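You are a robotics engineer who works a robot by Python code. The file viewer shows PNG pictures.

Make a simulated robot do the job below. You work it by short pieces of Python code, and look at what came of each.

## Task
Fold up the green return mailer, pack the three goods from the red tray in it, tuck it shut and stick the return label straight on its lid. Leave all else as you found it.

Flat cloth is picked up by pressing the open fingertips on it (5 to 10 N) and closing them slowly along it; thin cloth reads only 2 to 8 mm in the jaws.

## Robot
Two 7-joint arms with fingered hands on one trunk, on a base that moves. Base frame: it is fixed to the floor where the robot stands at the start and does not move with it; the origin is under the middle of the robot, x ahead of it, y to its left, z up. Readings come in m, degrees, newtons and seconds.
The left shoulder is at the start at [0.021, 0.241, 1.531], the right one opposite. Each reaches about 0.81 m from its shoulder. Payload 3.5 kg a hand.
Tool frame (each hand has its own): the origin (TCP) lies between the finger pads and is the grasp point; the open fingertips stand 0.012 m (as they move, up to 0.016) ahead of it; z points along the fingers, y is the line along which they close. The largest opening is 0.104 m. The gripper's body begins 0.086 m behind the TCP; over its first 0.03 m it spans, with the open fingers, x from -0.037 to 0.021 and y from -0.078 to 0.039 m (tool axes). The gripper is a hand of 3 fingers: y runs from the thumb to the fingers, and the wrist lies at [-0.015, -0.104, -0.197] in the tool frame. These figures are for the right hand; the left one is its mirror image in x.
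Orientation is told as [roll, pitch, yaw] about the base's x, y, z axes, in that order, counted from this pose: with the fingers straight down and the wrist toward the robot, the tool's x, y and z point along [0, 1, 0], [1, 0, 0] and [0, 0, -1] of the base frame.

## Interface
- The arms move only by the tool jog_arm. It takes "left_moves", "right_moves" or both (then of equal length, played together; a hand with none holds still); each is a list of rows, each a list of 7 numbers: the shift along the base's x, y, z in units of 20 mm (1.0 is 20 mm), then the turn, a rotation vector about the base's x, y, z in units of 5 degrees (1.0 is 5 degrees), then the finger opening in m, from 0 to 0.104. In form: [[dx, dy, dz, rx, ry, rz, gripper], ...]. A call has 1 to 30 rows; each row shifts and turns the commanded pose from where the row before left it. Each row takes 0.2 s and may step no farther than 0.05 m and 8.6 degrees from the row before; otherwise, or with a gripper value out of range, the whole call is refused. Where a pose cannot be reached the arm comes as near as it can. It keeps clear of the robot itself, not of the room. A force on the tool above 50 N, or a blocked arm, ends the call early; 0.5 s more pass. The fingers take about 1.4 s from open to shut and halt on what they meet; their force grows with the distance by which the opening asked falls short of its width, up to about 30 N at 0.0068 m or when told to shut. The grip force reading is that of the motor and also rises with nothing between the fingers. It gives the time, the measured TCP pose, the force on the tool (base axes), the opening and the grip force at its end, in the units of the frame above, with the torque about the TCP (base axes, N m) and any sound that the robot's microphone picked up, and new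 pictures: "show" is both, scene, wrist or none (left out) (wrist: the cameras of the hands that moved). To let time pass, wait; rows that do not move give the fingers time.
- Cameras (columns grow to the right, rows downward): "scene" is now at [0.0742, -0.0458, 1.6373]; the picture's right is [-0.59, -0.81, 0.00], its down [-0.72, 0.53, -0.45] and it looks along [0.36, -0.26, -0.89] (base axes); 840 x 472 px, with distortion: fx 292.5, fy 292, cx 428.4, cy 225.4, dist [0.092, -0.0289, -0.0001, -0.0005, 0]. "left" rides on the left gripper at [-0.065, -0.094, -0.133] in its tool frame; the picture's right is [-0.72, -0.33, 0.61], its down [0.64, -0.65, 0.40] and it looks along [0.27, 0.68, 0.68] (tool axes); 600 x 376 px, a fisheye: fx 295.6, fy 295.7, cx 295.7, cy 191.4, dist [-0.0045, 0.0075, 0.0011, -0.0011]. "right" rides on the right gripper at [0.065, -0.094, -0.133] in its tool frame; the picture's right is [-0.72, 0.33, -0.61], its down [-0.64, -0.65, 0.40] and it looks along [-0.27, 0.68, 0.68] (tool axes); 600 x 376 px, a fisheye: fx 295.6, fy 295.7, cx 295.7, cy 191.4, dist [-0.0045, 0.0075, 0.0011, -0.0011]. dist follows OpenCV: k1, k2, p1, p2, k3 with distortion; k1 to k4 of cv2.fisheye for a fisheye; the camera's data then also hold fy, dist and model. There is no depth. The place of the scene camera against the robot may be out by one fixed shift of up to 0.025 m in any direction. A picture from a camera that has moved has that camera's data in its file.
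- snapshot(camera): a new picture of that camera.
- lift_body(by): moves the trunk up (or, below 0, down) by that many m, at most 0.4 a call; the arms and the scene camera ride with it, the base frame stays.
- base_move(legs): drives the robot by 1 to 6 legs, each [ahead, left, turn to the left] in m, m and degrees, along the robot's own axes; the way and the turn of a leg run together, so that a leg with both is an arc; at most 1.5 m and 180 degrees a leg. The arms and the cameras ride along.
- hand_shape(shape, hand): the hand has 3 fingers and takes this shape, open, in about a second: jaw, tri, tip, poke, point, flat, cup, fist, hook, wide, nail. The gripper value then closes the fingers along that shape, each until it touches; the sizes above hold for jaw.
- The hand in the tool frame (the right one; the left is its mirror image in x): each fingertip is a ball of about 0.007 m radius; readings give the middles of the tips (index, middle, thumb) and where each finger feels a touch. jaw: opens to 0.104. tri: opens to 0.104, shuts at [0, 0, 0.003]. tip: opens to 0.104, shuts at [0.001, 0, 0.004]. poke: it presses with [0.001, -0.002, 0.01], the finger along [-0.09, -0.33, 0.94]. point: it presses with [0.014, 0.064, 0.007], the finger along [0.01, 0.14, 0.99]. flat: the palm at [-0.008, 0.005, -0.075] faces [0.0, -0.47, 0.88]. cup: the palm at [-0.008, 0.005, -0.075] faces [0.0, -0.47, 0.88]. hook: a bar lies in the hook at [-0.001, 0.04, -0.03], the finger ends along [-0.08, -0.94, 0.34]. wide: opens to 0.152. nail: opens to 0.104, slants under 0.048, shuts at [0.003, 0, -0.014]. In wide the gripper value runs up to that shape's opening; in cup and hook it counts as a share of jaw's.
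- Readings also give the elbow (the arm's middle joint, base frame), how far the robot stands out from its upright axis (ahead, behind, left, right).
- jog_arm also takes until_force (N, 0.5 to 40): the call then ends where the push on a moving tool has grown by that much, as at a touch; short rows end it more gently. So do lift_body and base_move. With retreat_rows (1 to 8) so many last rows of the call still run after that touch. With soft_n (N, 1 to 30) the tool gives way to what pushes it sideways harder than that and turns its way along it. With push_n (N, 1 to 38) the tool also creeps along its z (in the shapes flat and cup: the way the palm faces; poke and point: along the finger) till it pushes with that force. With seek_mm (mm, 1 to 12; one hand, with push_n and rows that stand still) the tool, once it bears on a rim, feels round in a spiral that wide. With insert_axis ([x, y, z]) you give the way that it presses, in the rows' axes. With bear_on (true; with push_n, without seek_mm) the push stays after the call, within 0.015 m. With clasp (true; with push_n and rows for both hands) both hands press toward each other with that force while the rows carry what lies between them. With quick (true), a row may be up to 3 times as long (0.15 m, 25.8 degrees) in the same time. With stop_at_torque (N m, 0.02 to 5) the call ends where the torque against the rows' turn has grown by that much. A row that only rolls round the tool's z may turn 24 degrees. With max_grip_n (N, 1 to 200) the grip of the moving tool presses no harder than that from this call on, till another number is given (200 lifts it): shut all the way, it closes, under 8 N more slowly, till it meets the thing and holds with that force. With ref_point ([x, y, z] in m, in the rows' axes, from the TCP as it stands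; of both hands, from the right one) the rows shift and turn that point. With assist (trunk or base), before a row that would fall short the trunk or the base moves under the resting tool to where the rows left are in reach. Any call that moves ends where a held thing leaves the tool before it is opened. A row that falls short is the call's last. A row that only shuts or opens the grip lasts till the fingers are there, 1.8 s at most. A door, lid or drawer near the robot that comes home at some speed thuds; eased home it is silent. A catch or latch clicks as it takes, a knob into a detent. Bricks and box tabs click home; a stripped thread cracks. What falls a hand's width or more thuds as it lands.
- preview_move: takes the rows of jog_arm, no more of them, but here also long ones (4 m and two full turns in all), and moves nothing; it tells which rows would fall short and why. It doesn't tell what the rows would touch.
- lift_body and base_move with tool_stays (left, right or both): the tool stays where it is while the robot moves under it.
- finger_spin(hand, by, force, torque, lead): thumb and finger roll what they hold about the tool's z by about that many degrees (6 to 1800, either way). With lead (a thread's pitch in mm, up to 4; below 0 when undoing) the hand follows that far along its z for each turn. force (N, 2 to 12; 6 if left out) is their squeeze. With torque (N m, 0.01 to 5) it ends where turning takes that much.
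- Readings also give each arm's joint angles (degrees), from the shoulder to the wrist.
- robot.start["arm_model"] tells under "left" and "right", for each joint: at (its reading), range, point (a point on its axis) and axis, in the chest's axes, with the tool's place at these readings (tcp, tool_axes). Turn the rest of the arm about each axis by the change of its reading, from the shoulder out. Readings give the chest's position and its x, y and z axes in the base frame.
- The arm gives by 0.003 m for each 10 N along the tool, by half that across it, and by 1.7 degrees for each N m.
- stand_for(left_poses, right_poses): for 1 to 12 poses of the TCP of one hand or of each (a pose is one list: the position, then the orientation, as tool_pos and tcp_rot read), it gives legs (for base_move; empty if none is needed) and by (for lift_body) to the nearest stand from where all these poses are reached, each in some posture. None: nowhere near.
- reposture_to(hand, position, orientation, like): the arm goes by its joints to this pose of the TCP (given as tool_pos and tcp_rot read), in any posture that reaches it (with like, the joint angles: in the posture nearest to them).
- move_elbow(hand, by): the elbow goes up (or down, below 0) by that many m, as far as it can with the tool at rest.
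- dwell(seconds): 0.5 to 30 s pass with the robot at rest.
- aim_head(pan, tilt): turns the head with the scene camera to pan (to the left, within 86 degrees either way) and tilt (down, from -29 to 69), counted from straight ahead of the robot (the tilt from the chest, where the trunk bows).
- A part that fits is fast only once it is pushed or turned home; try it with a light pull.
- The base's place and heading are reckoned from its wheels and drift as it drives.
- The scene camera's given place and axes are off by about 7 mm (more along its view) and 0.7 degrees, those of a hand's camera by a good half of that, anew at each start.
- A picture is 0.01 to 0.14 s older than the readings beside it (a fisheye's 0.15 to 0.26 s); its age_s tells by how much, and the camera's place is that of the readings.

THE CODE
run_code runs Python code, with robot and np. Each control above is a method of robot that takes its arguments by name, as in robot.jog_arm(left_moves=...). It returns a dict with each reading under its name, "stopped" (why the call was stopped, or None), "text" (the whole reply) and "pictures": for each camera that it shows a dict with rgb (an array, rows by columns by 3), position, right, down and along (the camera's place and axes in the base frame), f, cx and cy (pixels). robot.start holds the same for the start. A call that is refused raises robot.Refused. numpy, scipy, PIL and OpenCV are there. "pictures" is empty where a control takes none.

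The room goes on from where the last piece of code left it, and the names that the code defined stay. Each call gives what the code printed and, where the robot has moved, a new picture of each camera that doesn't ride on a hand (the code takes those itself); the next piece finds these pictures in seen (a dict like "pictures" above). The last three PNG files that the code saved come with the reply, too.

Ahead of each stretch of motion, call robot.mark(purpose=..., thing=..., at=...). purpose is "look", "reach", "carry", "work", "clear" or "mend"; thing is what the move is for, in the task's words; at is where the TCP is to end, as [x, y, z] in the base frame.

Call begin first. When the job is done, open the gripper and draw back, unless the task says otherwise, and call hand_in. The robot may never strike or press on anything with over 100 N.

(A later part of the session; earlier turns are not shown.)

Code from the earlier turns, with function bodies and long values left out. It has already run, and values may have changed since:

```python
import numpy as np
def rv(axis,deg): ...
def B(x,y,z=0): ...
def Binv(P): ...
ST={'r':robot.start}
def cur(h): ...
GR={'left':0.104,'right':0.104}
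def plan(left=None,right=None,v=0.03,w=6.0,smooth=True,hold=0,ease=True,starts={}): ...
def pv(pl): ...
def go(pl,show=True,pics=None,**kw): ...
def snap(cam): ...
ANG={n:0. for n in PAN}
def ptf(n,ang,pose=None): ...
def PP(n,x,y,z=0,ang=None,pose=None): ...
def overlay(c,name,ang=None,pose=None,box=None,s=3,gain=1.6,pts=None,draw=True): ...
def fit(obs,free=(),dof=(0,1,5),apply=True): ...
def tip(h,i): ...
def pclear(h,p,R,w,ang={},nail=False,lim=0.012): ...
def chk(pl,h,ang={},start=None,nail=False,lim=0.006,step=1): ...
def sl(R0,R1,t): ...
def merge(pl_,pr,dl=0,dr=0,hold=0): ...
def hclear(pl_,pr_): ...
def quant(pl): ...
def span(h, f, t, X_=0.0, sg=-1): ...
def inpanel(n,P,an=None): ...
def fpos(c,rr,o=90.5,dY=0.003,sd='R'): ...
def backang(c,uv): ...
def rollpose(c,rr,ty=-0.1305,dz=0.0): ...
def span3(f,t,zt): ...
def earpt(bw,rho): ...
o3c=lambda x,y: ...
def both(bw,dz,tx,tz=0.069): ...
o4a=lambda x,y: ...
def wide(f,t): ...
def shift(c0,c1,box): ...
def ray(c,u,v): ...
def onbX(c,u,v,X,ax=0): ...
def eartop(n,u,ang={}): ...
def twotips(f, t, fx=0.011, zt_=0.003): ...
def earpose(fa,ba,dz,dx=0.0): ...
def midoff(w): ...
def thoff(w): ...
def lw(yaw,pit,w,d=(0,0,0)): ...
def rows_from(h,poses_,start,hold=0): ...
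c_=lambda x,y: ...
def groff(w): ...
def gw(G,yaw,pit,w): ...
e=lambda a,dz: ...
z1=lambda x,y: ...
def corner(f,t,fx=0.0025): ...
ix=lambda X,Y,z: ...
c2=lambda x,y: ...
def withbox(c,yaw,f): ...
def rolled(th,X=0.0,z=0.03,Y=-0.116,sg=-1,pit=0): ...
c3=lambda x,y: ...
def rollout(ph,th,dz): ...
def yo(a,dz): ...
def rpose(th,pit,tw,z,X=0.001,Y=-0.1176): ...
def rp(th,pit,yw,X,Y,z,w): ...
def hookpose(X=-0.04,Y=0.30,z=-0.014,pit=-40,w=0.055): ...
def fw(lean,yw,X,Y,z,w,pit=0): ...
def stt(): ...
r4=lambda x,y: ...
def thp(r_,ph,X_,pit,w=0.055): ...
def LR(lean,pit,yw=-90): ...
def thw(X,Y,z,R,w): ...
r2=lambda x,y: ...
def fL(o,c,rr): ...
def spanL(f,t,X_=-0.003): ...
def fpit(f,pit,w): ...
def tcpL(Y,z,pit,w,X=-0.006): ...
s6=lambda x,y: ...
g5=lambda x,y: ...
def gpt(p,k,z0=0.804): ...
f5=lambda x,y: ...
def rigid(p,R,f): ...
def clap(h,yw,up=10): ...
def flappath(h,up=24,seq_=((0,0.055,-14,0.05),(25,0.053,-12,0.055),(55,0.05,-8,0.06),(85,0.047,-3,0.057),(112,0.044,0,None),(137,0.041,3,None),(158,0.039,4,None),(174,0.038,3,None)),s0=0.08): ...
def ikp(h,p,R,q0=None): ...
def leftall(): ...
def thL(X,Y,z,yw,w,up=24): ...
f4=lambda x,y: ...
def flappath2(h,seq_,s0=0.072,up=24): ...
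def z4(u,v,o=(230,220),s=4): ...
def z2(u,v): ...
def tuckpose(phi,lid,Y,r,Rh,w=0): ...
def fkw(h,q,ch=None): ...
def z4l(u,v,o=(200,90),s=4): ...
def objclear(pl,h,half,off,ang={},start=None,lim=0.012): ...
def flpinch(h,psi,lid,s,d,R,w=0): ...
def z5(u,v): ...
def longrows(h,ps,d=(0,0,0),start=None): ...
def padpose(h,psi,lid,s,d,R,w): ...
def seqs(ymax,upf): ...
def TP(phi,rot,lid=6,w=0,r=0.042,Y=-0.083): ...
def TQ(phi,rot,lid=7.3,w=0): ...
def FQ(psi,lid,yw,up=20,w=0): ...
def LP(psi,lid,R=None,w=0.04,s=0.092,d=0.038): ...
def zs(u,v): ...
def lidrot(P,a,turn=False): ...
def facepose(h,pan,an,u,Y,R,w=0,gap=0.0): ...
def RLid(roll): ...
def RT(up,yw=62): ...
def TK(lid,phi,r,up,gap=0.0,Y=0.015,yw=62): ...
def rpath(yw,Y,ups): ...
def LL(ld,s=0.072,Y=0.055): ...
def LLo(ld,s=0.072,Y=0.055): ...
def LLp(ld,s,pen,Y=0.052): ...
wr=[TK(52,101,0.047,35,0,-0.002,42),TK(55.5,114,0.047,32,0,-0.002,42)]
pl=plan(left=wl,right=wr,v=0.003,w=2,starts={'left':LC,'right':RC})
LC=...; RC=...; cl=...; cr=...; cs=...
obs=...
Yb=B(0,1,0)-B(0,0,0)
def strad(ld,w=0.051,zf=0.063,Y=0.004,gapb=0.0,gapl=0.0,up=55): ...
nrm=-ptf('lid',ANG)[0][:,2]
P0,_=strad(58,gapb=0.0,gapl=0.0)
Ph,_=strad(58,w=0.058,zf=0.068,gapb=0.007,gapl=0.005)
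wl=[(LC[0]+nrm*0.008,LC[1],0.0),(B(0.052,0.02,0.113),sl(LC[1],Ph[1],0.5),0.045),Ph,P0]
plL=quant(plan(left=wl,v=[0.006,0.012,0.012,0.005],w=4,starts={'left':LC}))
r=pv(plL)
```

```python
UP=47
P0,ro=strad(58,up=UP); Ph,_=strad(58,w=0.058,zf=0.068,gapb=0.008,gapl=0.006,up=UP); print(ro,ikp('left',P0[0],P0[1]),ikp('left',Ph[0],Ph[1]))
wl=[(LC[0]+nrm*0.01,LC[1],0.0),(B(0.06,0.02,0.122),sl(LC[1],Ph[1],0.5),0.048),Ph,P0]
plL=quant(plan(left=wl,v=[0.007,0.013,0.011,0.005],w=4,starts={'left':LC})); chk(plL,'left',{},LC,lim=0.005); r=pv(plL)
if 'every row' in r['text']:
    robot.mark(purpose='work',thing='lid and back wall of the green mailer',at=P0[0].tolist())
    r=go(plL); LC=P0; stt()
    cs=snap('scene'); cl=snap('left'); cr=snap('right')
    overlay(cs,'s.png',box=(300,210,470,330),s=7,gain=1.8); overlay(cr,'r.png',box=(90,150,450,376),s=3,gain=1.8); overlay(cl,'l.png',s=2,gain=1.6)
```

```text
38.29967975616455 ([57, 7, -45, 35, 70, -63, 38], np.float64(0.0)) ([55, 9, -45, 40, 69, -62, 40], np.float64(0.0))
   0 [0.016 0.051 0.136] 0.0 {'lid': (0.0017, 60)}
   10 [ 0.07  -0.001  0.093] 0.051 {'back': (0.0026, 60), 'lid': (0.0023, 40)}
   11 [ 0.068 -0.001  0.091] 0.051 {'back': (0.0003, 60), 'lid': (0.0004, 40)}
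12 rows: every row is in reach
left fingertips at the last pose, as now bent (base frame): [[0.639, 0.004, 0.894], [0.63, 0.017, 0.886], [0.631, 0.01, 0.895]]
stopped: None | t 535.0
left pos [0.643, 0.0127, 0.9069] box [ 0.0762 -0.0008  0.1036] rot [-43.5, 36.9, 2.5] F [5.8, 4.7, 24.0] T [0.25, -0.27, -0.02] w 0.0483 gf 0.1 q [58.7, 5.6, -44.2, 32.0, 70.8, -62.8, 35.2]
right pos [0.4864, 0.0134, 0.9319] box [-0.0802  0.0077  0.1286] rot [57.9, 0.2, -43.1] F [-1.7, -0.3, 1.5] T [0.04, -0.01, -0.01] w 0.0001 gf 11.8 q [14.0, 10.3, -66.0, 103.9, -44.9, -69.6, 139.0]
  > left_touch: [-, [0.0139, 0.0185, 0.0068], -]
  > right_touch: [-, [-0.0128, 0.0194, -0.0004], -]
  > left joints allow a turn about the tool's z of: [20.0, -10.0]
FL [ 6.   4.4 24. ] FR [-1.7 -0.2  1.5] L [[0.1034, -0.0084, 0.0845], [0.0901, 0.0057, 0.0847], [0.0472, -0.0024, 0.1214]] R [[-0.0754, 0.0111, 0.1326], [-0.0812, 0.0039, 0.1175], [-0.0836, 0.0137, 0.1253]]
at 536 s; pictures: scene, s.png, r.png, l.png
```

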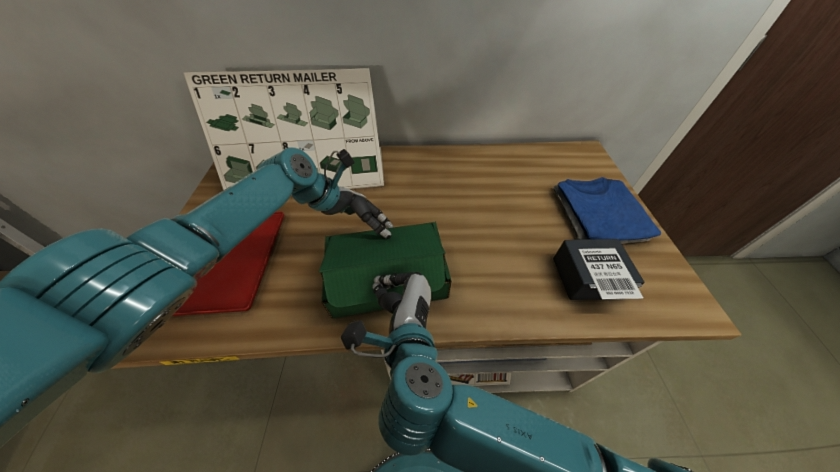

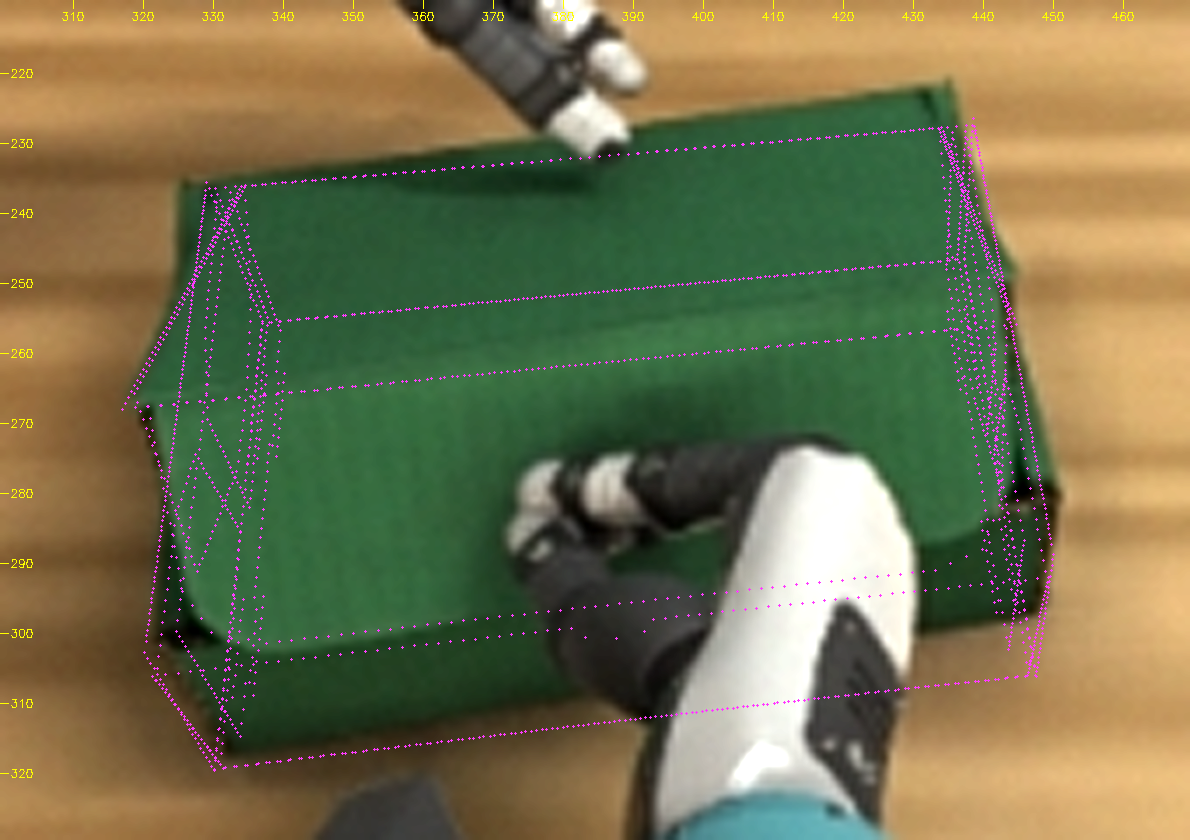

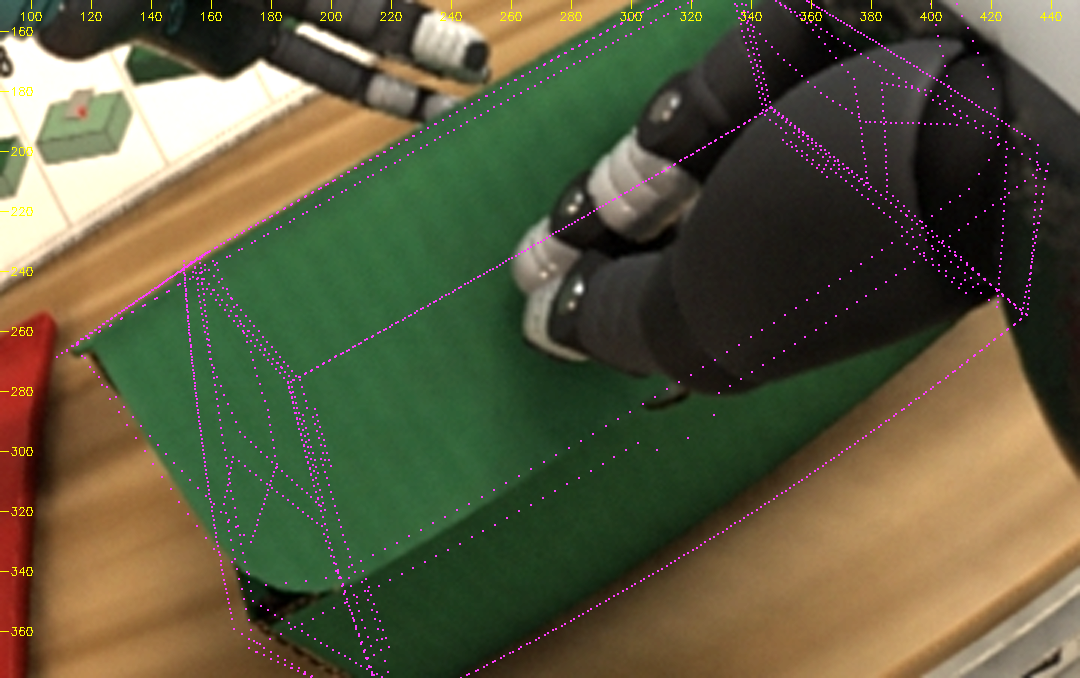

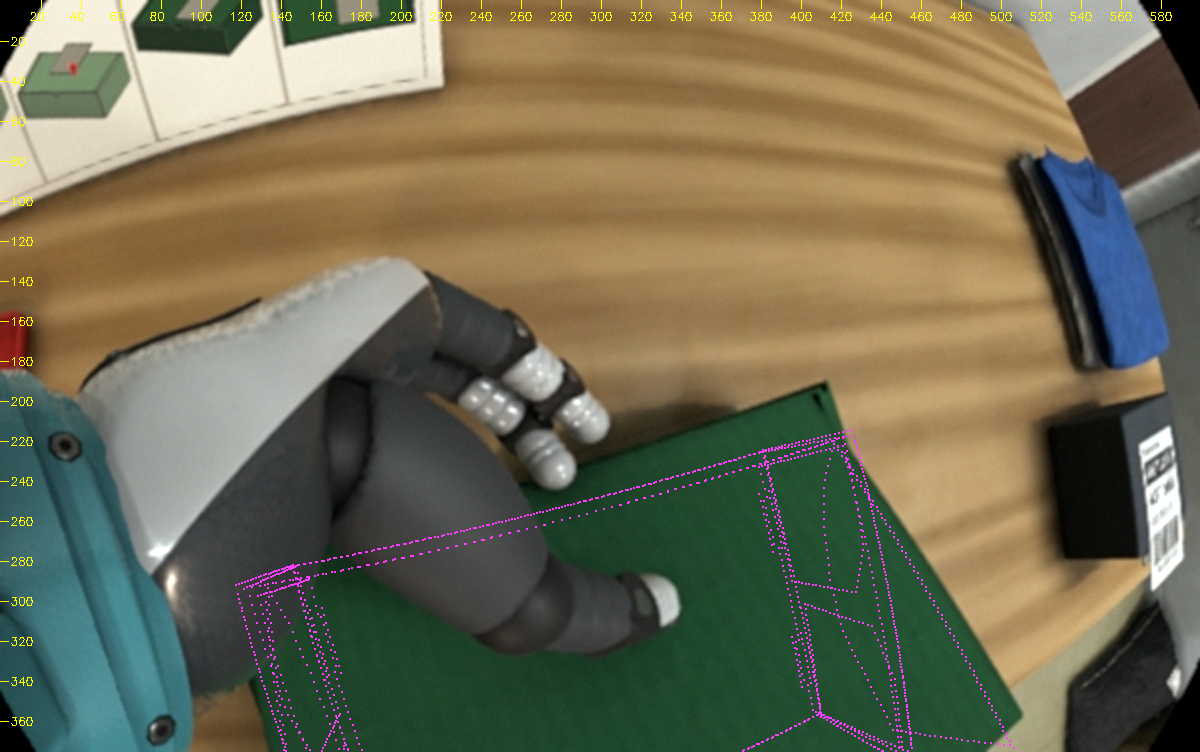

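```python
def z7(u,v): return z4(u,v,o=(300,210),s=7)
def z3(u,v): return z4(u,v,o=(90,150),s=3)
ANG.update(lid=60,tuck=82)
obs=[(cs,'tcLo',*z7(131,408)),(cs,'tcRo',*z7(1018,273)),(cs,'obR',*z7(951,79)),(cs,'obL',*z7(182,181)),(cs,'fwL',*z7(160,648)),(cs,'fwR',*z7(1062,494)),(cs,'FR',*z7(1043,614)),(cs,'FL',*z7(232,755)),
 (cl,'obR',*z2(827,382)),(cl,'tcRo',*z2(1022,716)),(cr,'tcLo',*z3(71,353)),(cr,'fwL',*z3(250,626))]
pose,an=fit(obs,free=['lid','front'],dof=(0,1,2,3,4,5),apply=False)
pose,an=fit(obs,free=['lid','front'],dof=(0,1,5),apply=True)
Yb=B(0,1,0)-B(0,0,0); Xb=B(1,0,0)-B(0,0,0); stt()
p,R=cur('left'); print('contact',np.round(Binv(p+R@[0.0139,0.0185,0.0068]),4),ST['r']['left_fingertips'],'cmd',np.round(Binv(LC[0]),4),'meas',np.round(Binv(p),4))
for h,pan in (('left','lid'),('right','tuck')):
    Rp,t=ptf(pan,ANG); x0=0.155 if pan=='lid' else 0.305
    print(h,[np.round((tip(h,i)-t)@Rp-[x0,0,0],4).tolist() for i in range(3)])
print(np.round(Binv(PP('tuck',0.376,0)),4),np.round(Binv(PP('front',-0.155,0.05)),4))
overlay(cs,'s.png',box=(300,210,470,330),s=7,gain=1.8); overlay(cr,'r.png',box=(90,150,450,376),s=3,gain=1.8)
```

```text
pose [ 0.0082 -0.0008  0.003  -0.4761  3.6355  3.6218] {'lid': np.float64(63.1), 'front': np.float64(81.6)}
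res [[-0.8, -0.3], [1.4, -0.5], [-0.4, -0.5], [1.8, -0.5], [1.3, 1.2], [-0.5, 1.7], [0.5, -0.6], [-0.2, -0.2], [0.3, 1.7], [-0.1, -4.7], [-0.9, 2.3], [-0.2, -0.7]]
pose [0.0122 0.0011 0.     0.     0.     3.704 ] {'lid': np.float64(59.9), 'front': np.float64(85.8)}
res [[-1.4, -0.3], [1.3, -0.1], [-0.9, -0.6], [0.8, -1.1], [1.9, 0.7], [-1.8, 1.9], [-0.9, -0.3], [-0.2, -0.4], [0.3, 2.4], [-0.2, -3.1], [-3.3, 2.0], [2.8, -1.6]]
{'c': array([0.579 , 0.0115, 0.8033]), 'yaw': np.float64(6.58299299568765)}
FL [ 6.3  4.  24. ] FR [-1.7 -0.1  1.5] L [[0.0904, -0.0154, 0.0845], [0.078, -0.0004, 0.0847], [0.0348, -0.0058, 0.1214]] R [[-0.0867, 0.0156, 0.1326], [-0.093, 0.0088, 0.1175], [-0.0948, 0.0188, 0.1253]]
contact [ 0.0702 -0.0011  0.0809] [[-0.0061, 0.0333, 0.0043], [0.0095, 0.0224, 0.0003], [0.0009, -0.0338, 0.0035]] cmd [ 0.0552 -0.006   0.0913] meas [ 0.0637 -0.0061  0.1036]
left [[-0.0077, -0.0154, -0.0134], [0.0033, -0.0004, -0.0076], [0.0589, -0.0058, -0.0186]]
right [[0.0331, 0.0156, -0.0161], [0.049, 0.0088, -0.012], [0.0438, 0.0188, -0.0181]]
[-0.0967 -0.      0.0927] [-0.0841  0.05    0.0763]
at 536 s; pictures: s.png, r.png
```

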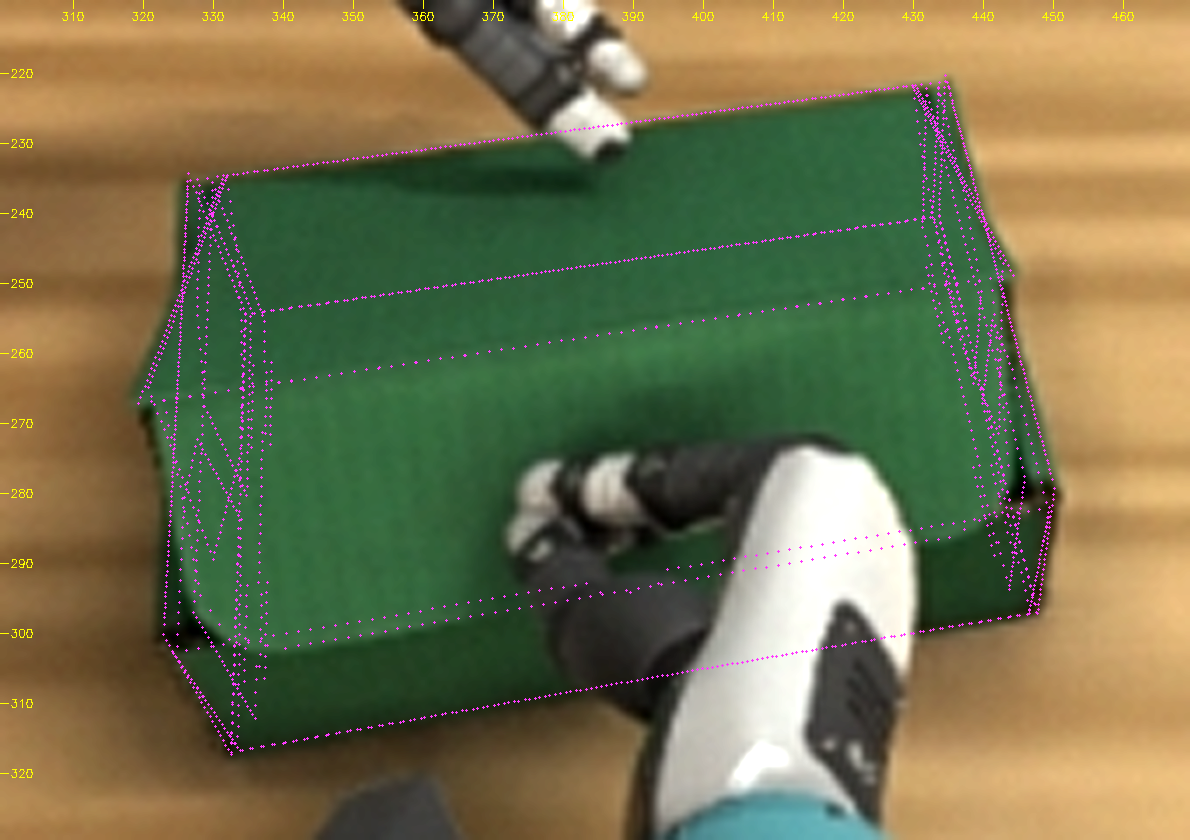

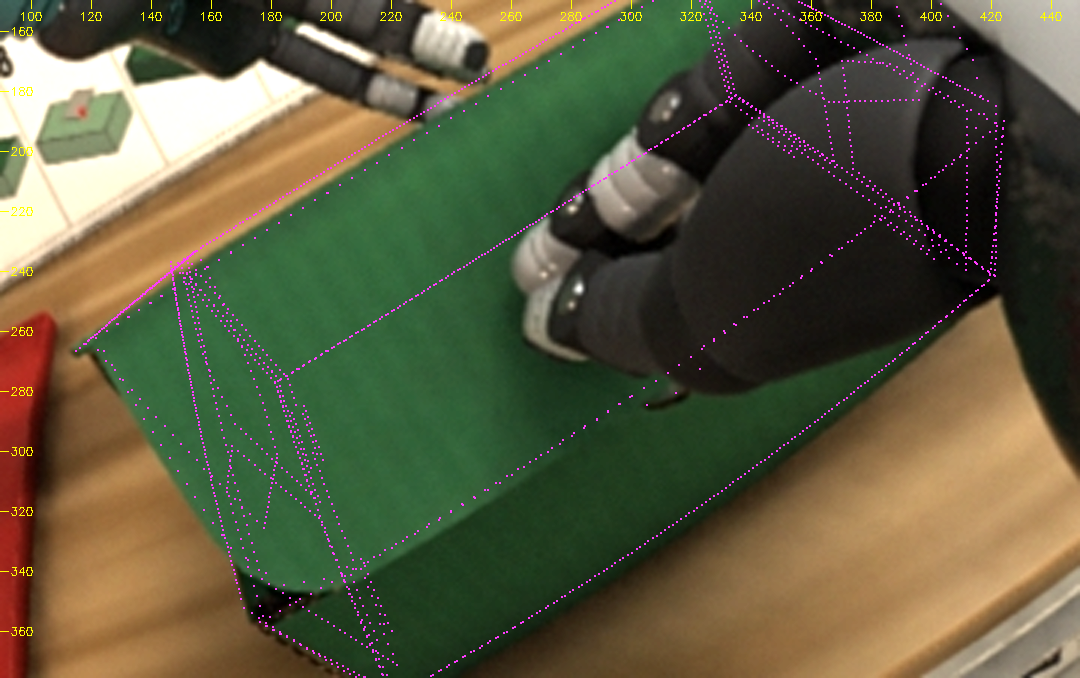

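```python
LC1=(LC[0]+[0.001,0,0.0042],LC[1],LC[2])
RC1=(RC[0]+Xb*0.029+Yb*(-0.004)+[0,0,-0.002],RC[1],0.0)
print(pclear('right',*RC1,{'lid':58,'tuck':113},lim=0.015))
plR=plan(right=[RC1],v=0.004,starts={'right':RC})
plL={'left_moves':[[0.025,0,0.105,0,0,0,LC[2]]]*2}
pl=merge(plL,plR,0,1); r=pv(pl)
if 'every row' in r['text']:
    robot.mark(purpose='work',thing='tuck of the green mailer',at=RC1[0].tolist())
    r=go(pl); LC=LC1; RC=RC1; stt()
    cs=snap('scene'); cl=snap('left'); cr=snap('right'); an={'lid':59,'tuck':110}
    overlay(cs,'s.png',ang=an,box=(300,210,470,330),s=7,gain=1.8); overlay(cr,'r.png',ang=an,box=(90,150,450,376),s=3,gain=1.8); overlay(cl,'l.png',ang=an,s=2,gain=1.6)
```

```text
{'lid': (0.0052, 45), 'tuck': (-0.0073, 49)}
10 rows: every row is in reach
left fingertips at the last pose, as now bent (base frame): [[0.661, 0.006, 0.88], [0.672, 0.018, 0.857], [0.615, 0.008, 0.915]]
right fingertips at the last pose, as now bent (base frame): [[0.521, 0.016, 0.934], [0.514, 0.01, 0.919], [0.513, 0.018, 0.927]]
stopped: None | t 541.1
left pos [0.6371, 0.0111, 0.9013] box [ 0.0577 -0.007   0.098 ] rot [-43.2, 38.0, 2.6] F [4.4, 0.4, 2.6] T [0.02, -0.01, 0.05] w 0.0537 gf 5.2 q [57.8, 5.8, -44.4, 33.0, 70.5, -63.3, 36.3]
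right pos [0.5123, 0.0121, 0.9322] box [-0.0662  0.0083  0.1289] rot [58.1, 0.4, -42.7] F [-7.5, 0.9, 2.6] T [0.03, -0.01, 0.06] w 0.0001 gf 11.9 q [16.6, 9.5, -63.6, 100.6, -42.0, -66.6, 138.3]
  > left_touch: [[-0.002, 0.0304, 0.0107], -, [0.0043, -0.0243, 0.0112]]
  > right_touch: [[0.0063, -0.0035, 0.0059], [-0.0081, 0.021, -0.0008], -]
  > left joints allow a turn about the tool's z of: [30.0, -20.0]
  > right joints allow a turn about the tool's z of: [40.0, -230.0]
FL [ 4.4 -0.1  2.6] FR [-7.3  1.8  2.6] L [[0.0801, -0.0165, 0.0812], [0.0927, -0.0043, 0.0583], [0.0394, -0.0091, 0.1114]] R [[-0.0644, 0.0131, 0.1323], [-0.0678, 0.0055, 0.1177], [-0.0705, 0.0158, 0.1245]]
at 542 s; pictures: scene, s.png, r.png, l.png
```

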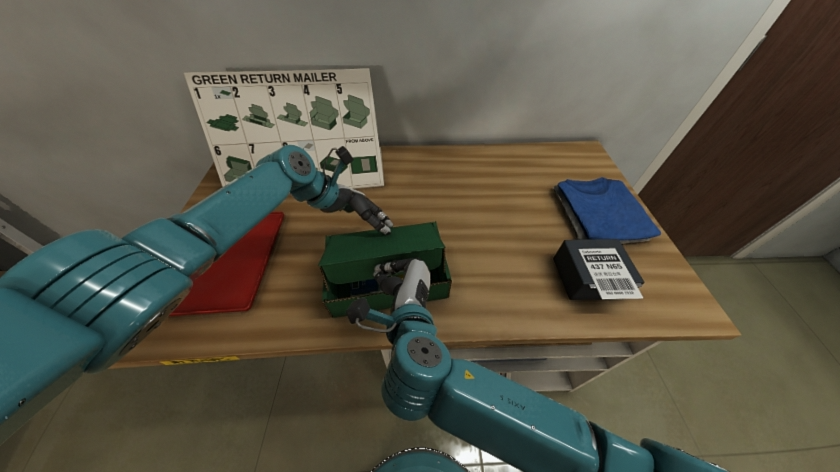

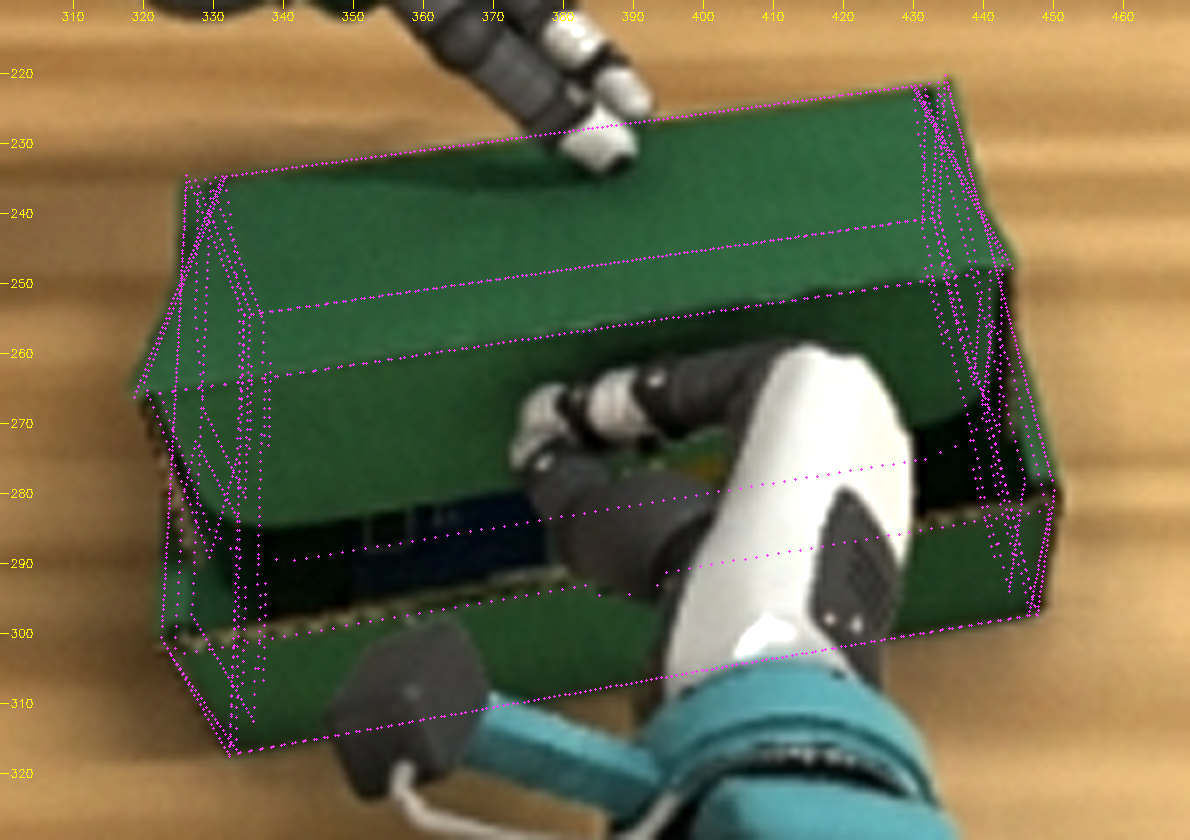

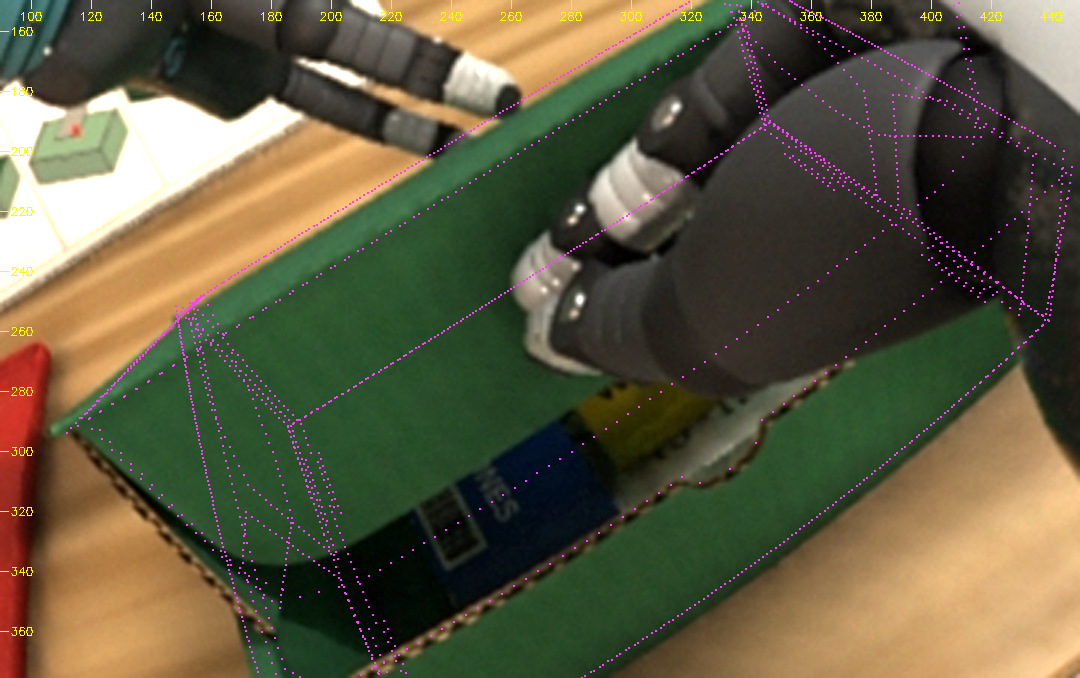

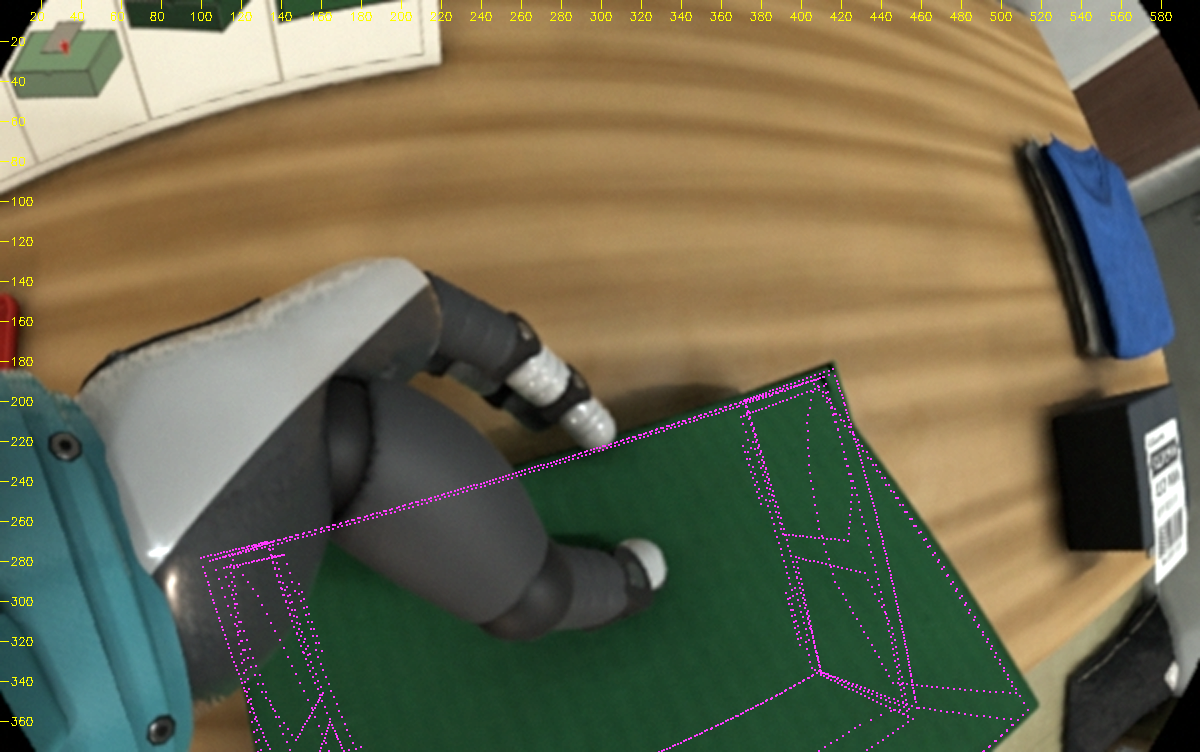

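```python
ANG.update(lid=59,tuck=120)
wl=[lidrot(LC,5,True),lidrot(LC,11.5,True)]
a=lidrot(RC,4); b=lidrot(RC,8.5)
wr=[(a[0]-Xb*0.002+[0,0,0.002],RC[1],0.0),(b[0]-Xb*0.006+[0,0,0.007],RC[1],0.0)]
print([np.round(Binv(x[0]),4) for x in wl+wr],pclear('right',*wr[-1],{'lid':68,'tuck':108},lim=0.015))
pl=plan(left=wl,right=wr,v=0.003,w=1.6,starts={'left':LC,'right':RC}); r=pv(pl)
if 'every row' in r['text']:
    robot.mark(purpose='work',thing='lid of the green mailer',at=wl[-1][0].tolist())
    r=go(pl,until_force=12); stt()
    if not r['stopped']: LC=wl[-1]; RC=wr[-1]
    cs=snap('scene'); cl=snap('left'); cr=snap('right'); an={'lid':68,'tuck':110}
    overlay(cs,'s.png',ang=an,box=(300,210,470,330),s=7,gain=1.8); overlay(cr,'r.png',ang=an,box=(90,150,450,376),s=3,gain=1.8); overlay(cl,'l.png',ang=an,s=2,gain=1.6)
```

```text
[array([ 0.0546, -0.0061,  0.0936]), array([ 0.0528, -0.0061,  0.091 ]), array([-0.0673,  0.0082,  0.1166]), array([-0.0739,  0.0082,  0.1103])] {'lid': (0.0022, 48), 'tuck': (-0.007, 50)}
9 rows: every row is in reach
left fingertips at the last pose, as now bent (base frame): [[0.659, 0.005, 0.883], [0.674, 0.019, 0.861], [0.612, 0.007, 0.904]]
right fingertips at the last pose, as now bent (base frame): [[0.507, 0.015, 0.92], [0.505, 0.007, 0.905], [0.502, 0.015, 0.912]]
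stopped: stopped in row 9 (left hand): the held thing left the tool; the commanded pose is now the measured one | t 547.0
left pos [0.6364, 0.011, 0.9009] box [ 0.057  -0.007   0.0976] rot [-42.8, 27.5, 3.0] F [3.8, -0.9, 2.0] T [-0.01, 0.18, 0.08] w 0.0538 gf 0.0 q [50.1, 12.7, -45.7, 52.9, 64.1, -56.3, 43.1]
right pos [0.5046, 0.0109, 0.9159] box [-0.074   0.008   0.1126] rot [57.7, 0.3, -43.0] F [-2.9, 0.0, 0.3] T [0.01, 0.01, -0.04] w 0.0001 gf 12.0 q [14.8, 9.6, -64.1, 99.0, -44.6, -65.5, 140.6]
  > left_touch: [-, [0.0134, 0.0273, 0.0067], [0.0039, -0.0397, 0.011]]
  > right_touch: [-, [-0.0081, 0.0219, -0.001], -]
  > left joints allow a turn about the tool's z of: [40.0, -40.0]
  > right joints allow a turn about the tool's z of: [40.0, -230.0]
  > stopped in row 9 (left hand): the held thing left the tool; the commanded pose is now the measured one
FL [ 3.7 -1.3  2. ] FR [-2.9  0.3  0.3] L [[0.0856, -0.0162, 0.083], [0.0821, -0.003, 0.073], [0.0238, -0.008, 0.1136]] R [[-0.0714, 0.0117, 0.1168], [-0.0744, 0.004, 0.1014], [-0.0769, 0.0122, 0.1083]]
at 548 s; pictures: scene, s.png, r.png, l.png
```

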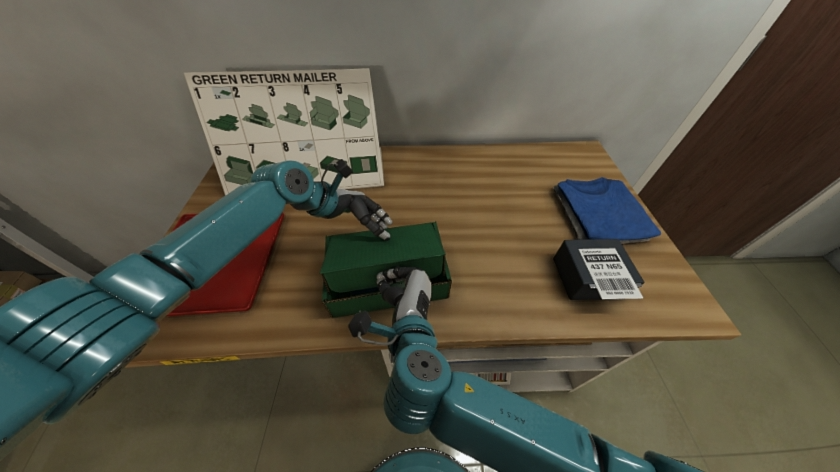

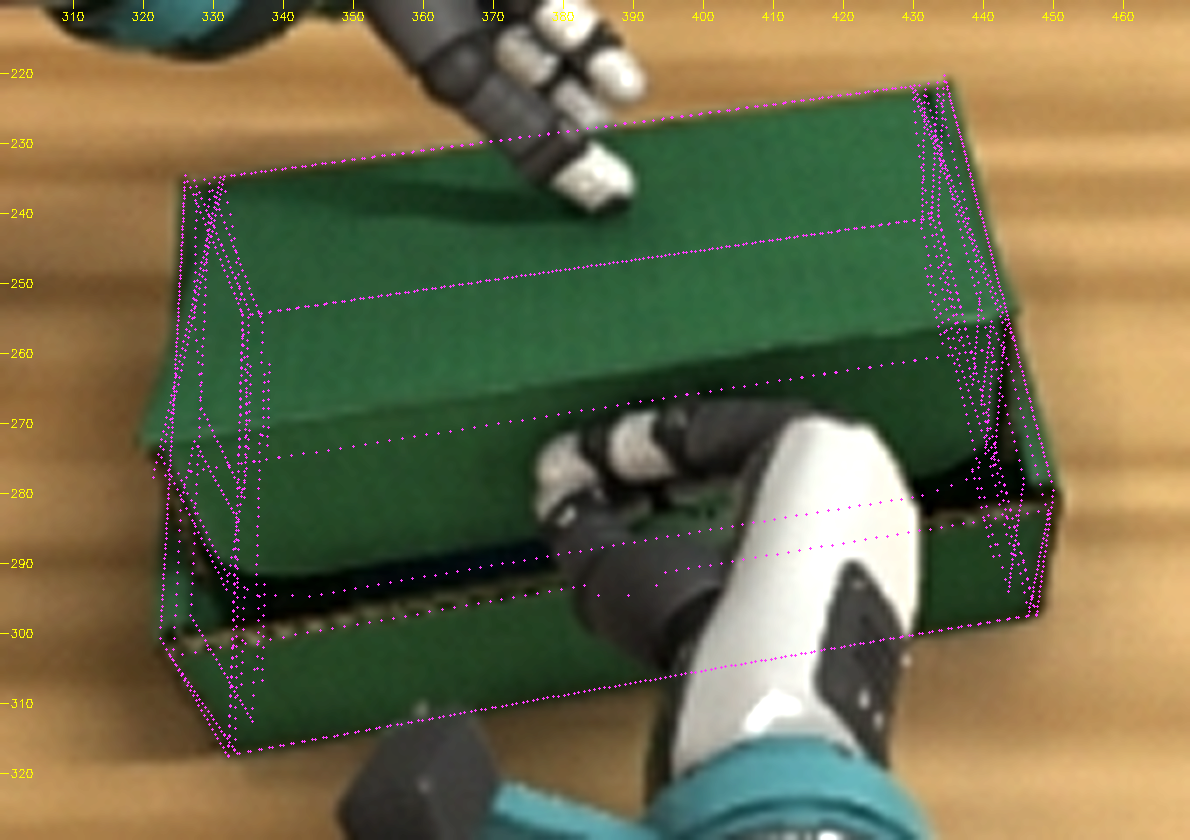

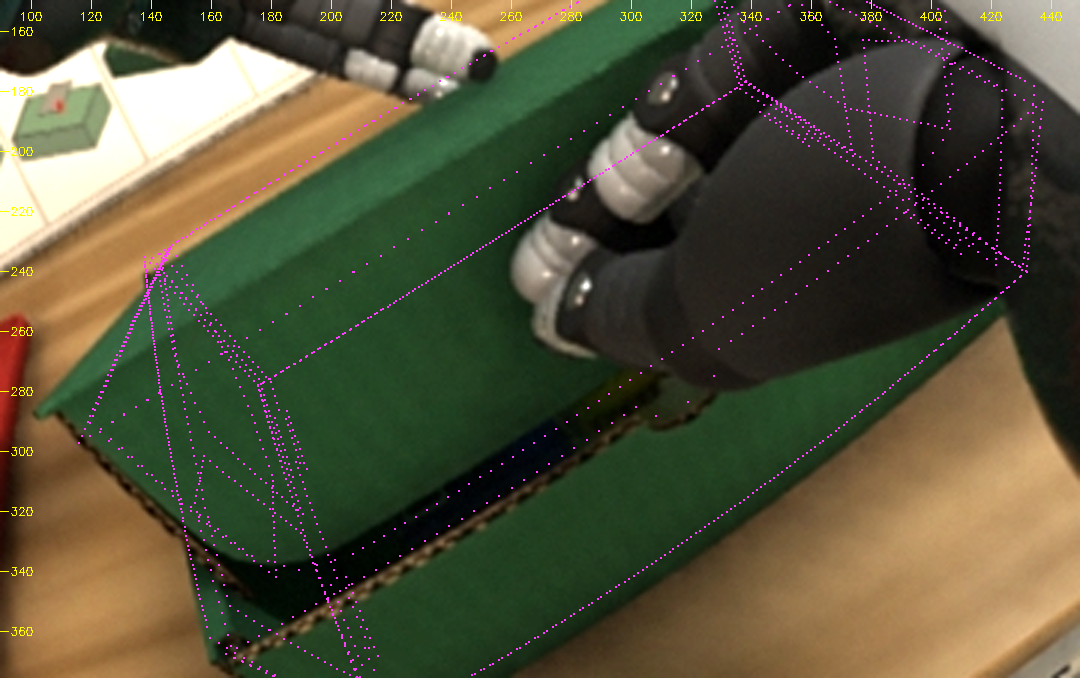

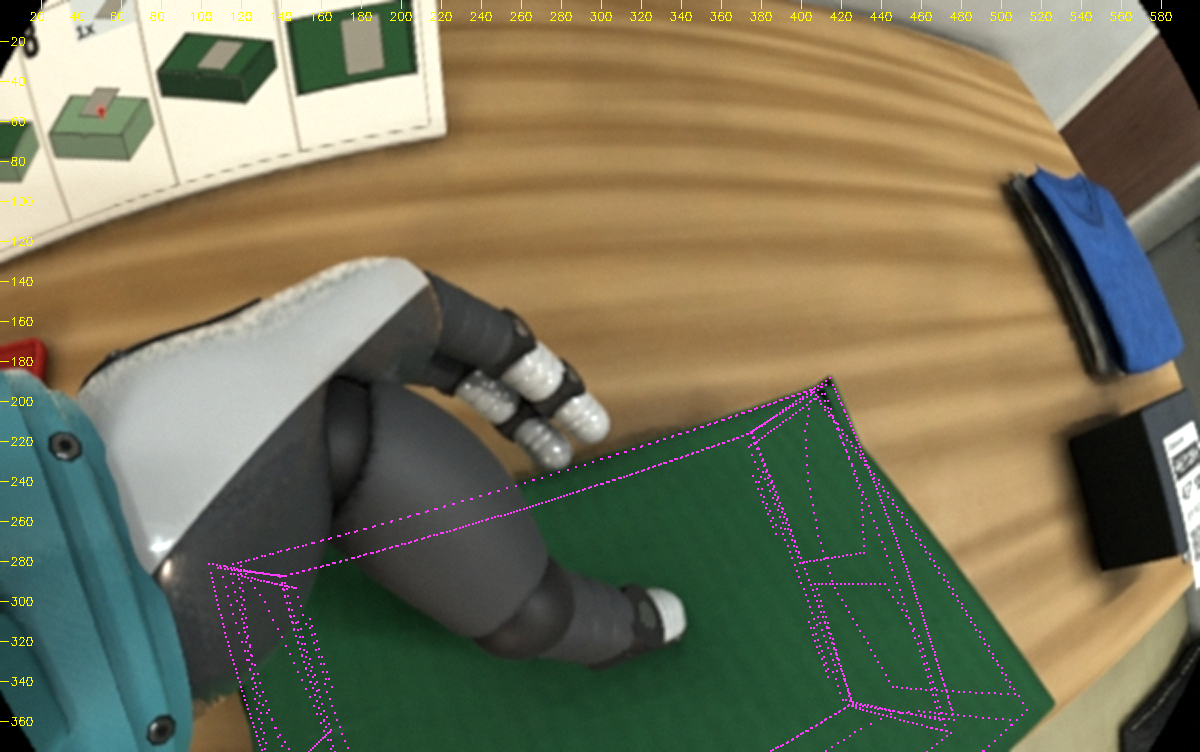

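```python
LC=(*cur('left'),GR['left']); RC=(*cur('right'),0.0)
def rotabout(P,c,a,sh=(0,0,0)):
    Q=rv(Yb,-a); return (c+Q@(P[0]-c)+np.array(sh),Q@P[1],P[2])
mfc=tip('left',1)
wl=[rotabout(LC,mfc,6.5,Xb*0.001+[0,0,-0.0045])]
wr=[(RC[0]-Xb*0.002+[0,0,-0.005],RC[1],0.0)]
pl=plan(left=wl,right=wr,v=0.0018,w=1.3,starts={'left':LC,'right':RC}); r=pv(pl)
if 'every row' in r['text']:
    r=go(pl); stt()
    if not r['stopped']: LC=wl[-1]; RC=wr[-1]
    cs=snap('scene'); cl=snap('left'); cr=snap('right'); an={'lid':71,'tuck':106}
    overlay(cs,'s.png',ang=an,box=(300,210,470,330),s=7,gain=1.8); overlay(cr,'r.png',ang=an,box=(90,150,450,376),s=3,gain=1.8)
```

```text
6 rows: every row is in reach
left fingertips at the last pose, as now bent (base frame): [[0.665, 0.007, 0.881], [0.661, 0.02, 0.87], [0.604, 0.009, 0.901]]
right fingertips at the last pose, as now bent (base frame): [[0.506, 0.015, 0.915], [0.503, 0.007, 0.9], [0.5, 0.015, 0.906]]
stopped: None | t 552.2
left pos [0.6369, 0.0143, 0.8984] box [ 0.0579 -0.0038  0.0951] rot [-42.9, 21.7, 3.0] F [4.6, 4.4, 12.4] T [-0.1, 0.44, -0.11] w 0.0512 gf 0.0 q [46.7, 15.0, -46.0, 59.2, 60.7, -51.5, 44.2]
right pos [0.5018, 0.0127, 0.9093] box [-0.0765  0.0101  0.106 ] rot [57.8, 0.4, -43.0] F [-4.9, -0.4, -2.6] T [0.02, 0.03, -0.04] w 0.0001 gf 11.9 q [14.3, 9.7, -64.3, 98.0, -45.4, -64.8, 141.5]
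  > left_touch: [-, -, [0.003, -0.0368, 0.0121]]
  > right_touch: [-, [-0.0082, 0.0224, -0.0005], -]
  > left joints allow a turn about the tool's z of: [40.0, -60.0]
  > right joints allow a turn about the tool's z of: [40.0, -230.0]
FL [ 5.1  3.8 12.4] FR [-4.9  0.2 -2.6] L [[0.0878, -0.0131, 0.0836], [0.084, -0.0, 0.0738], [0.0261, -0.0054, 0.1067]] R [[-0.0739, 0.0138, 0.1102], [-0.077, 0.0061, 0.0948], [-0.0794, 0.0144, 0.1017]]
at 554 s; pictures: scene, s.png, r.png
```

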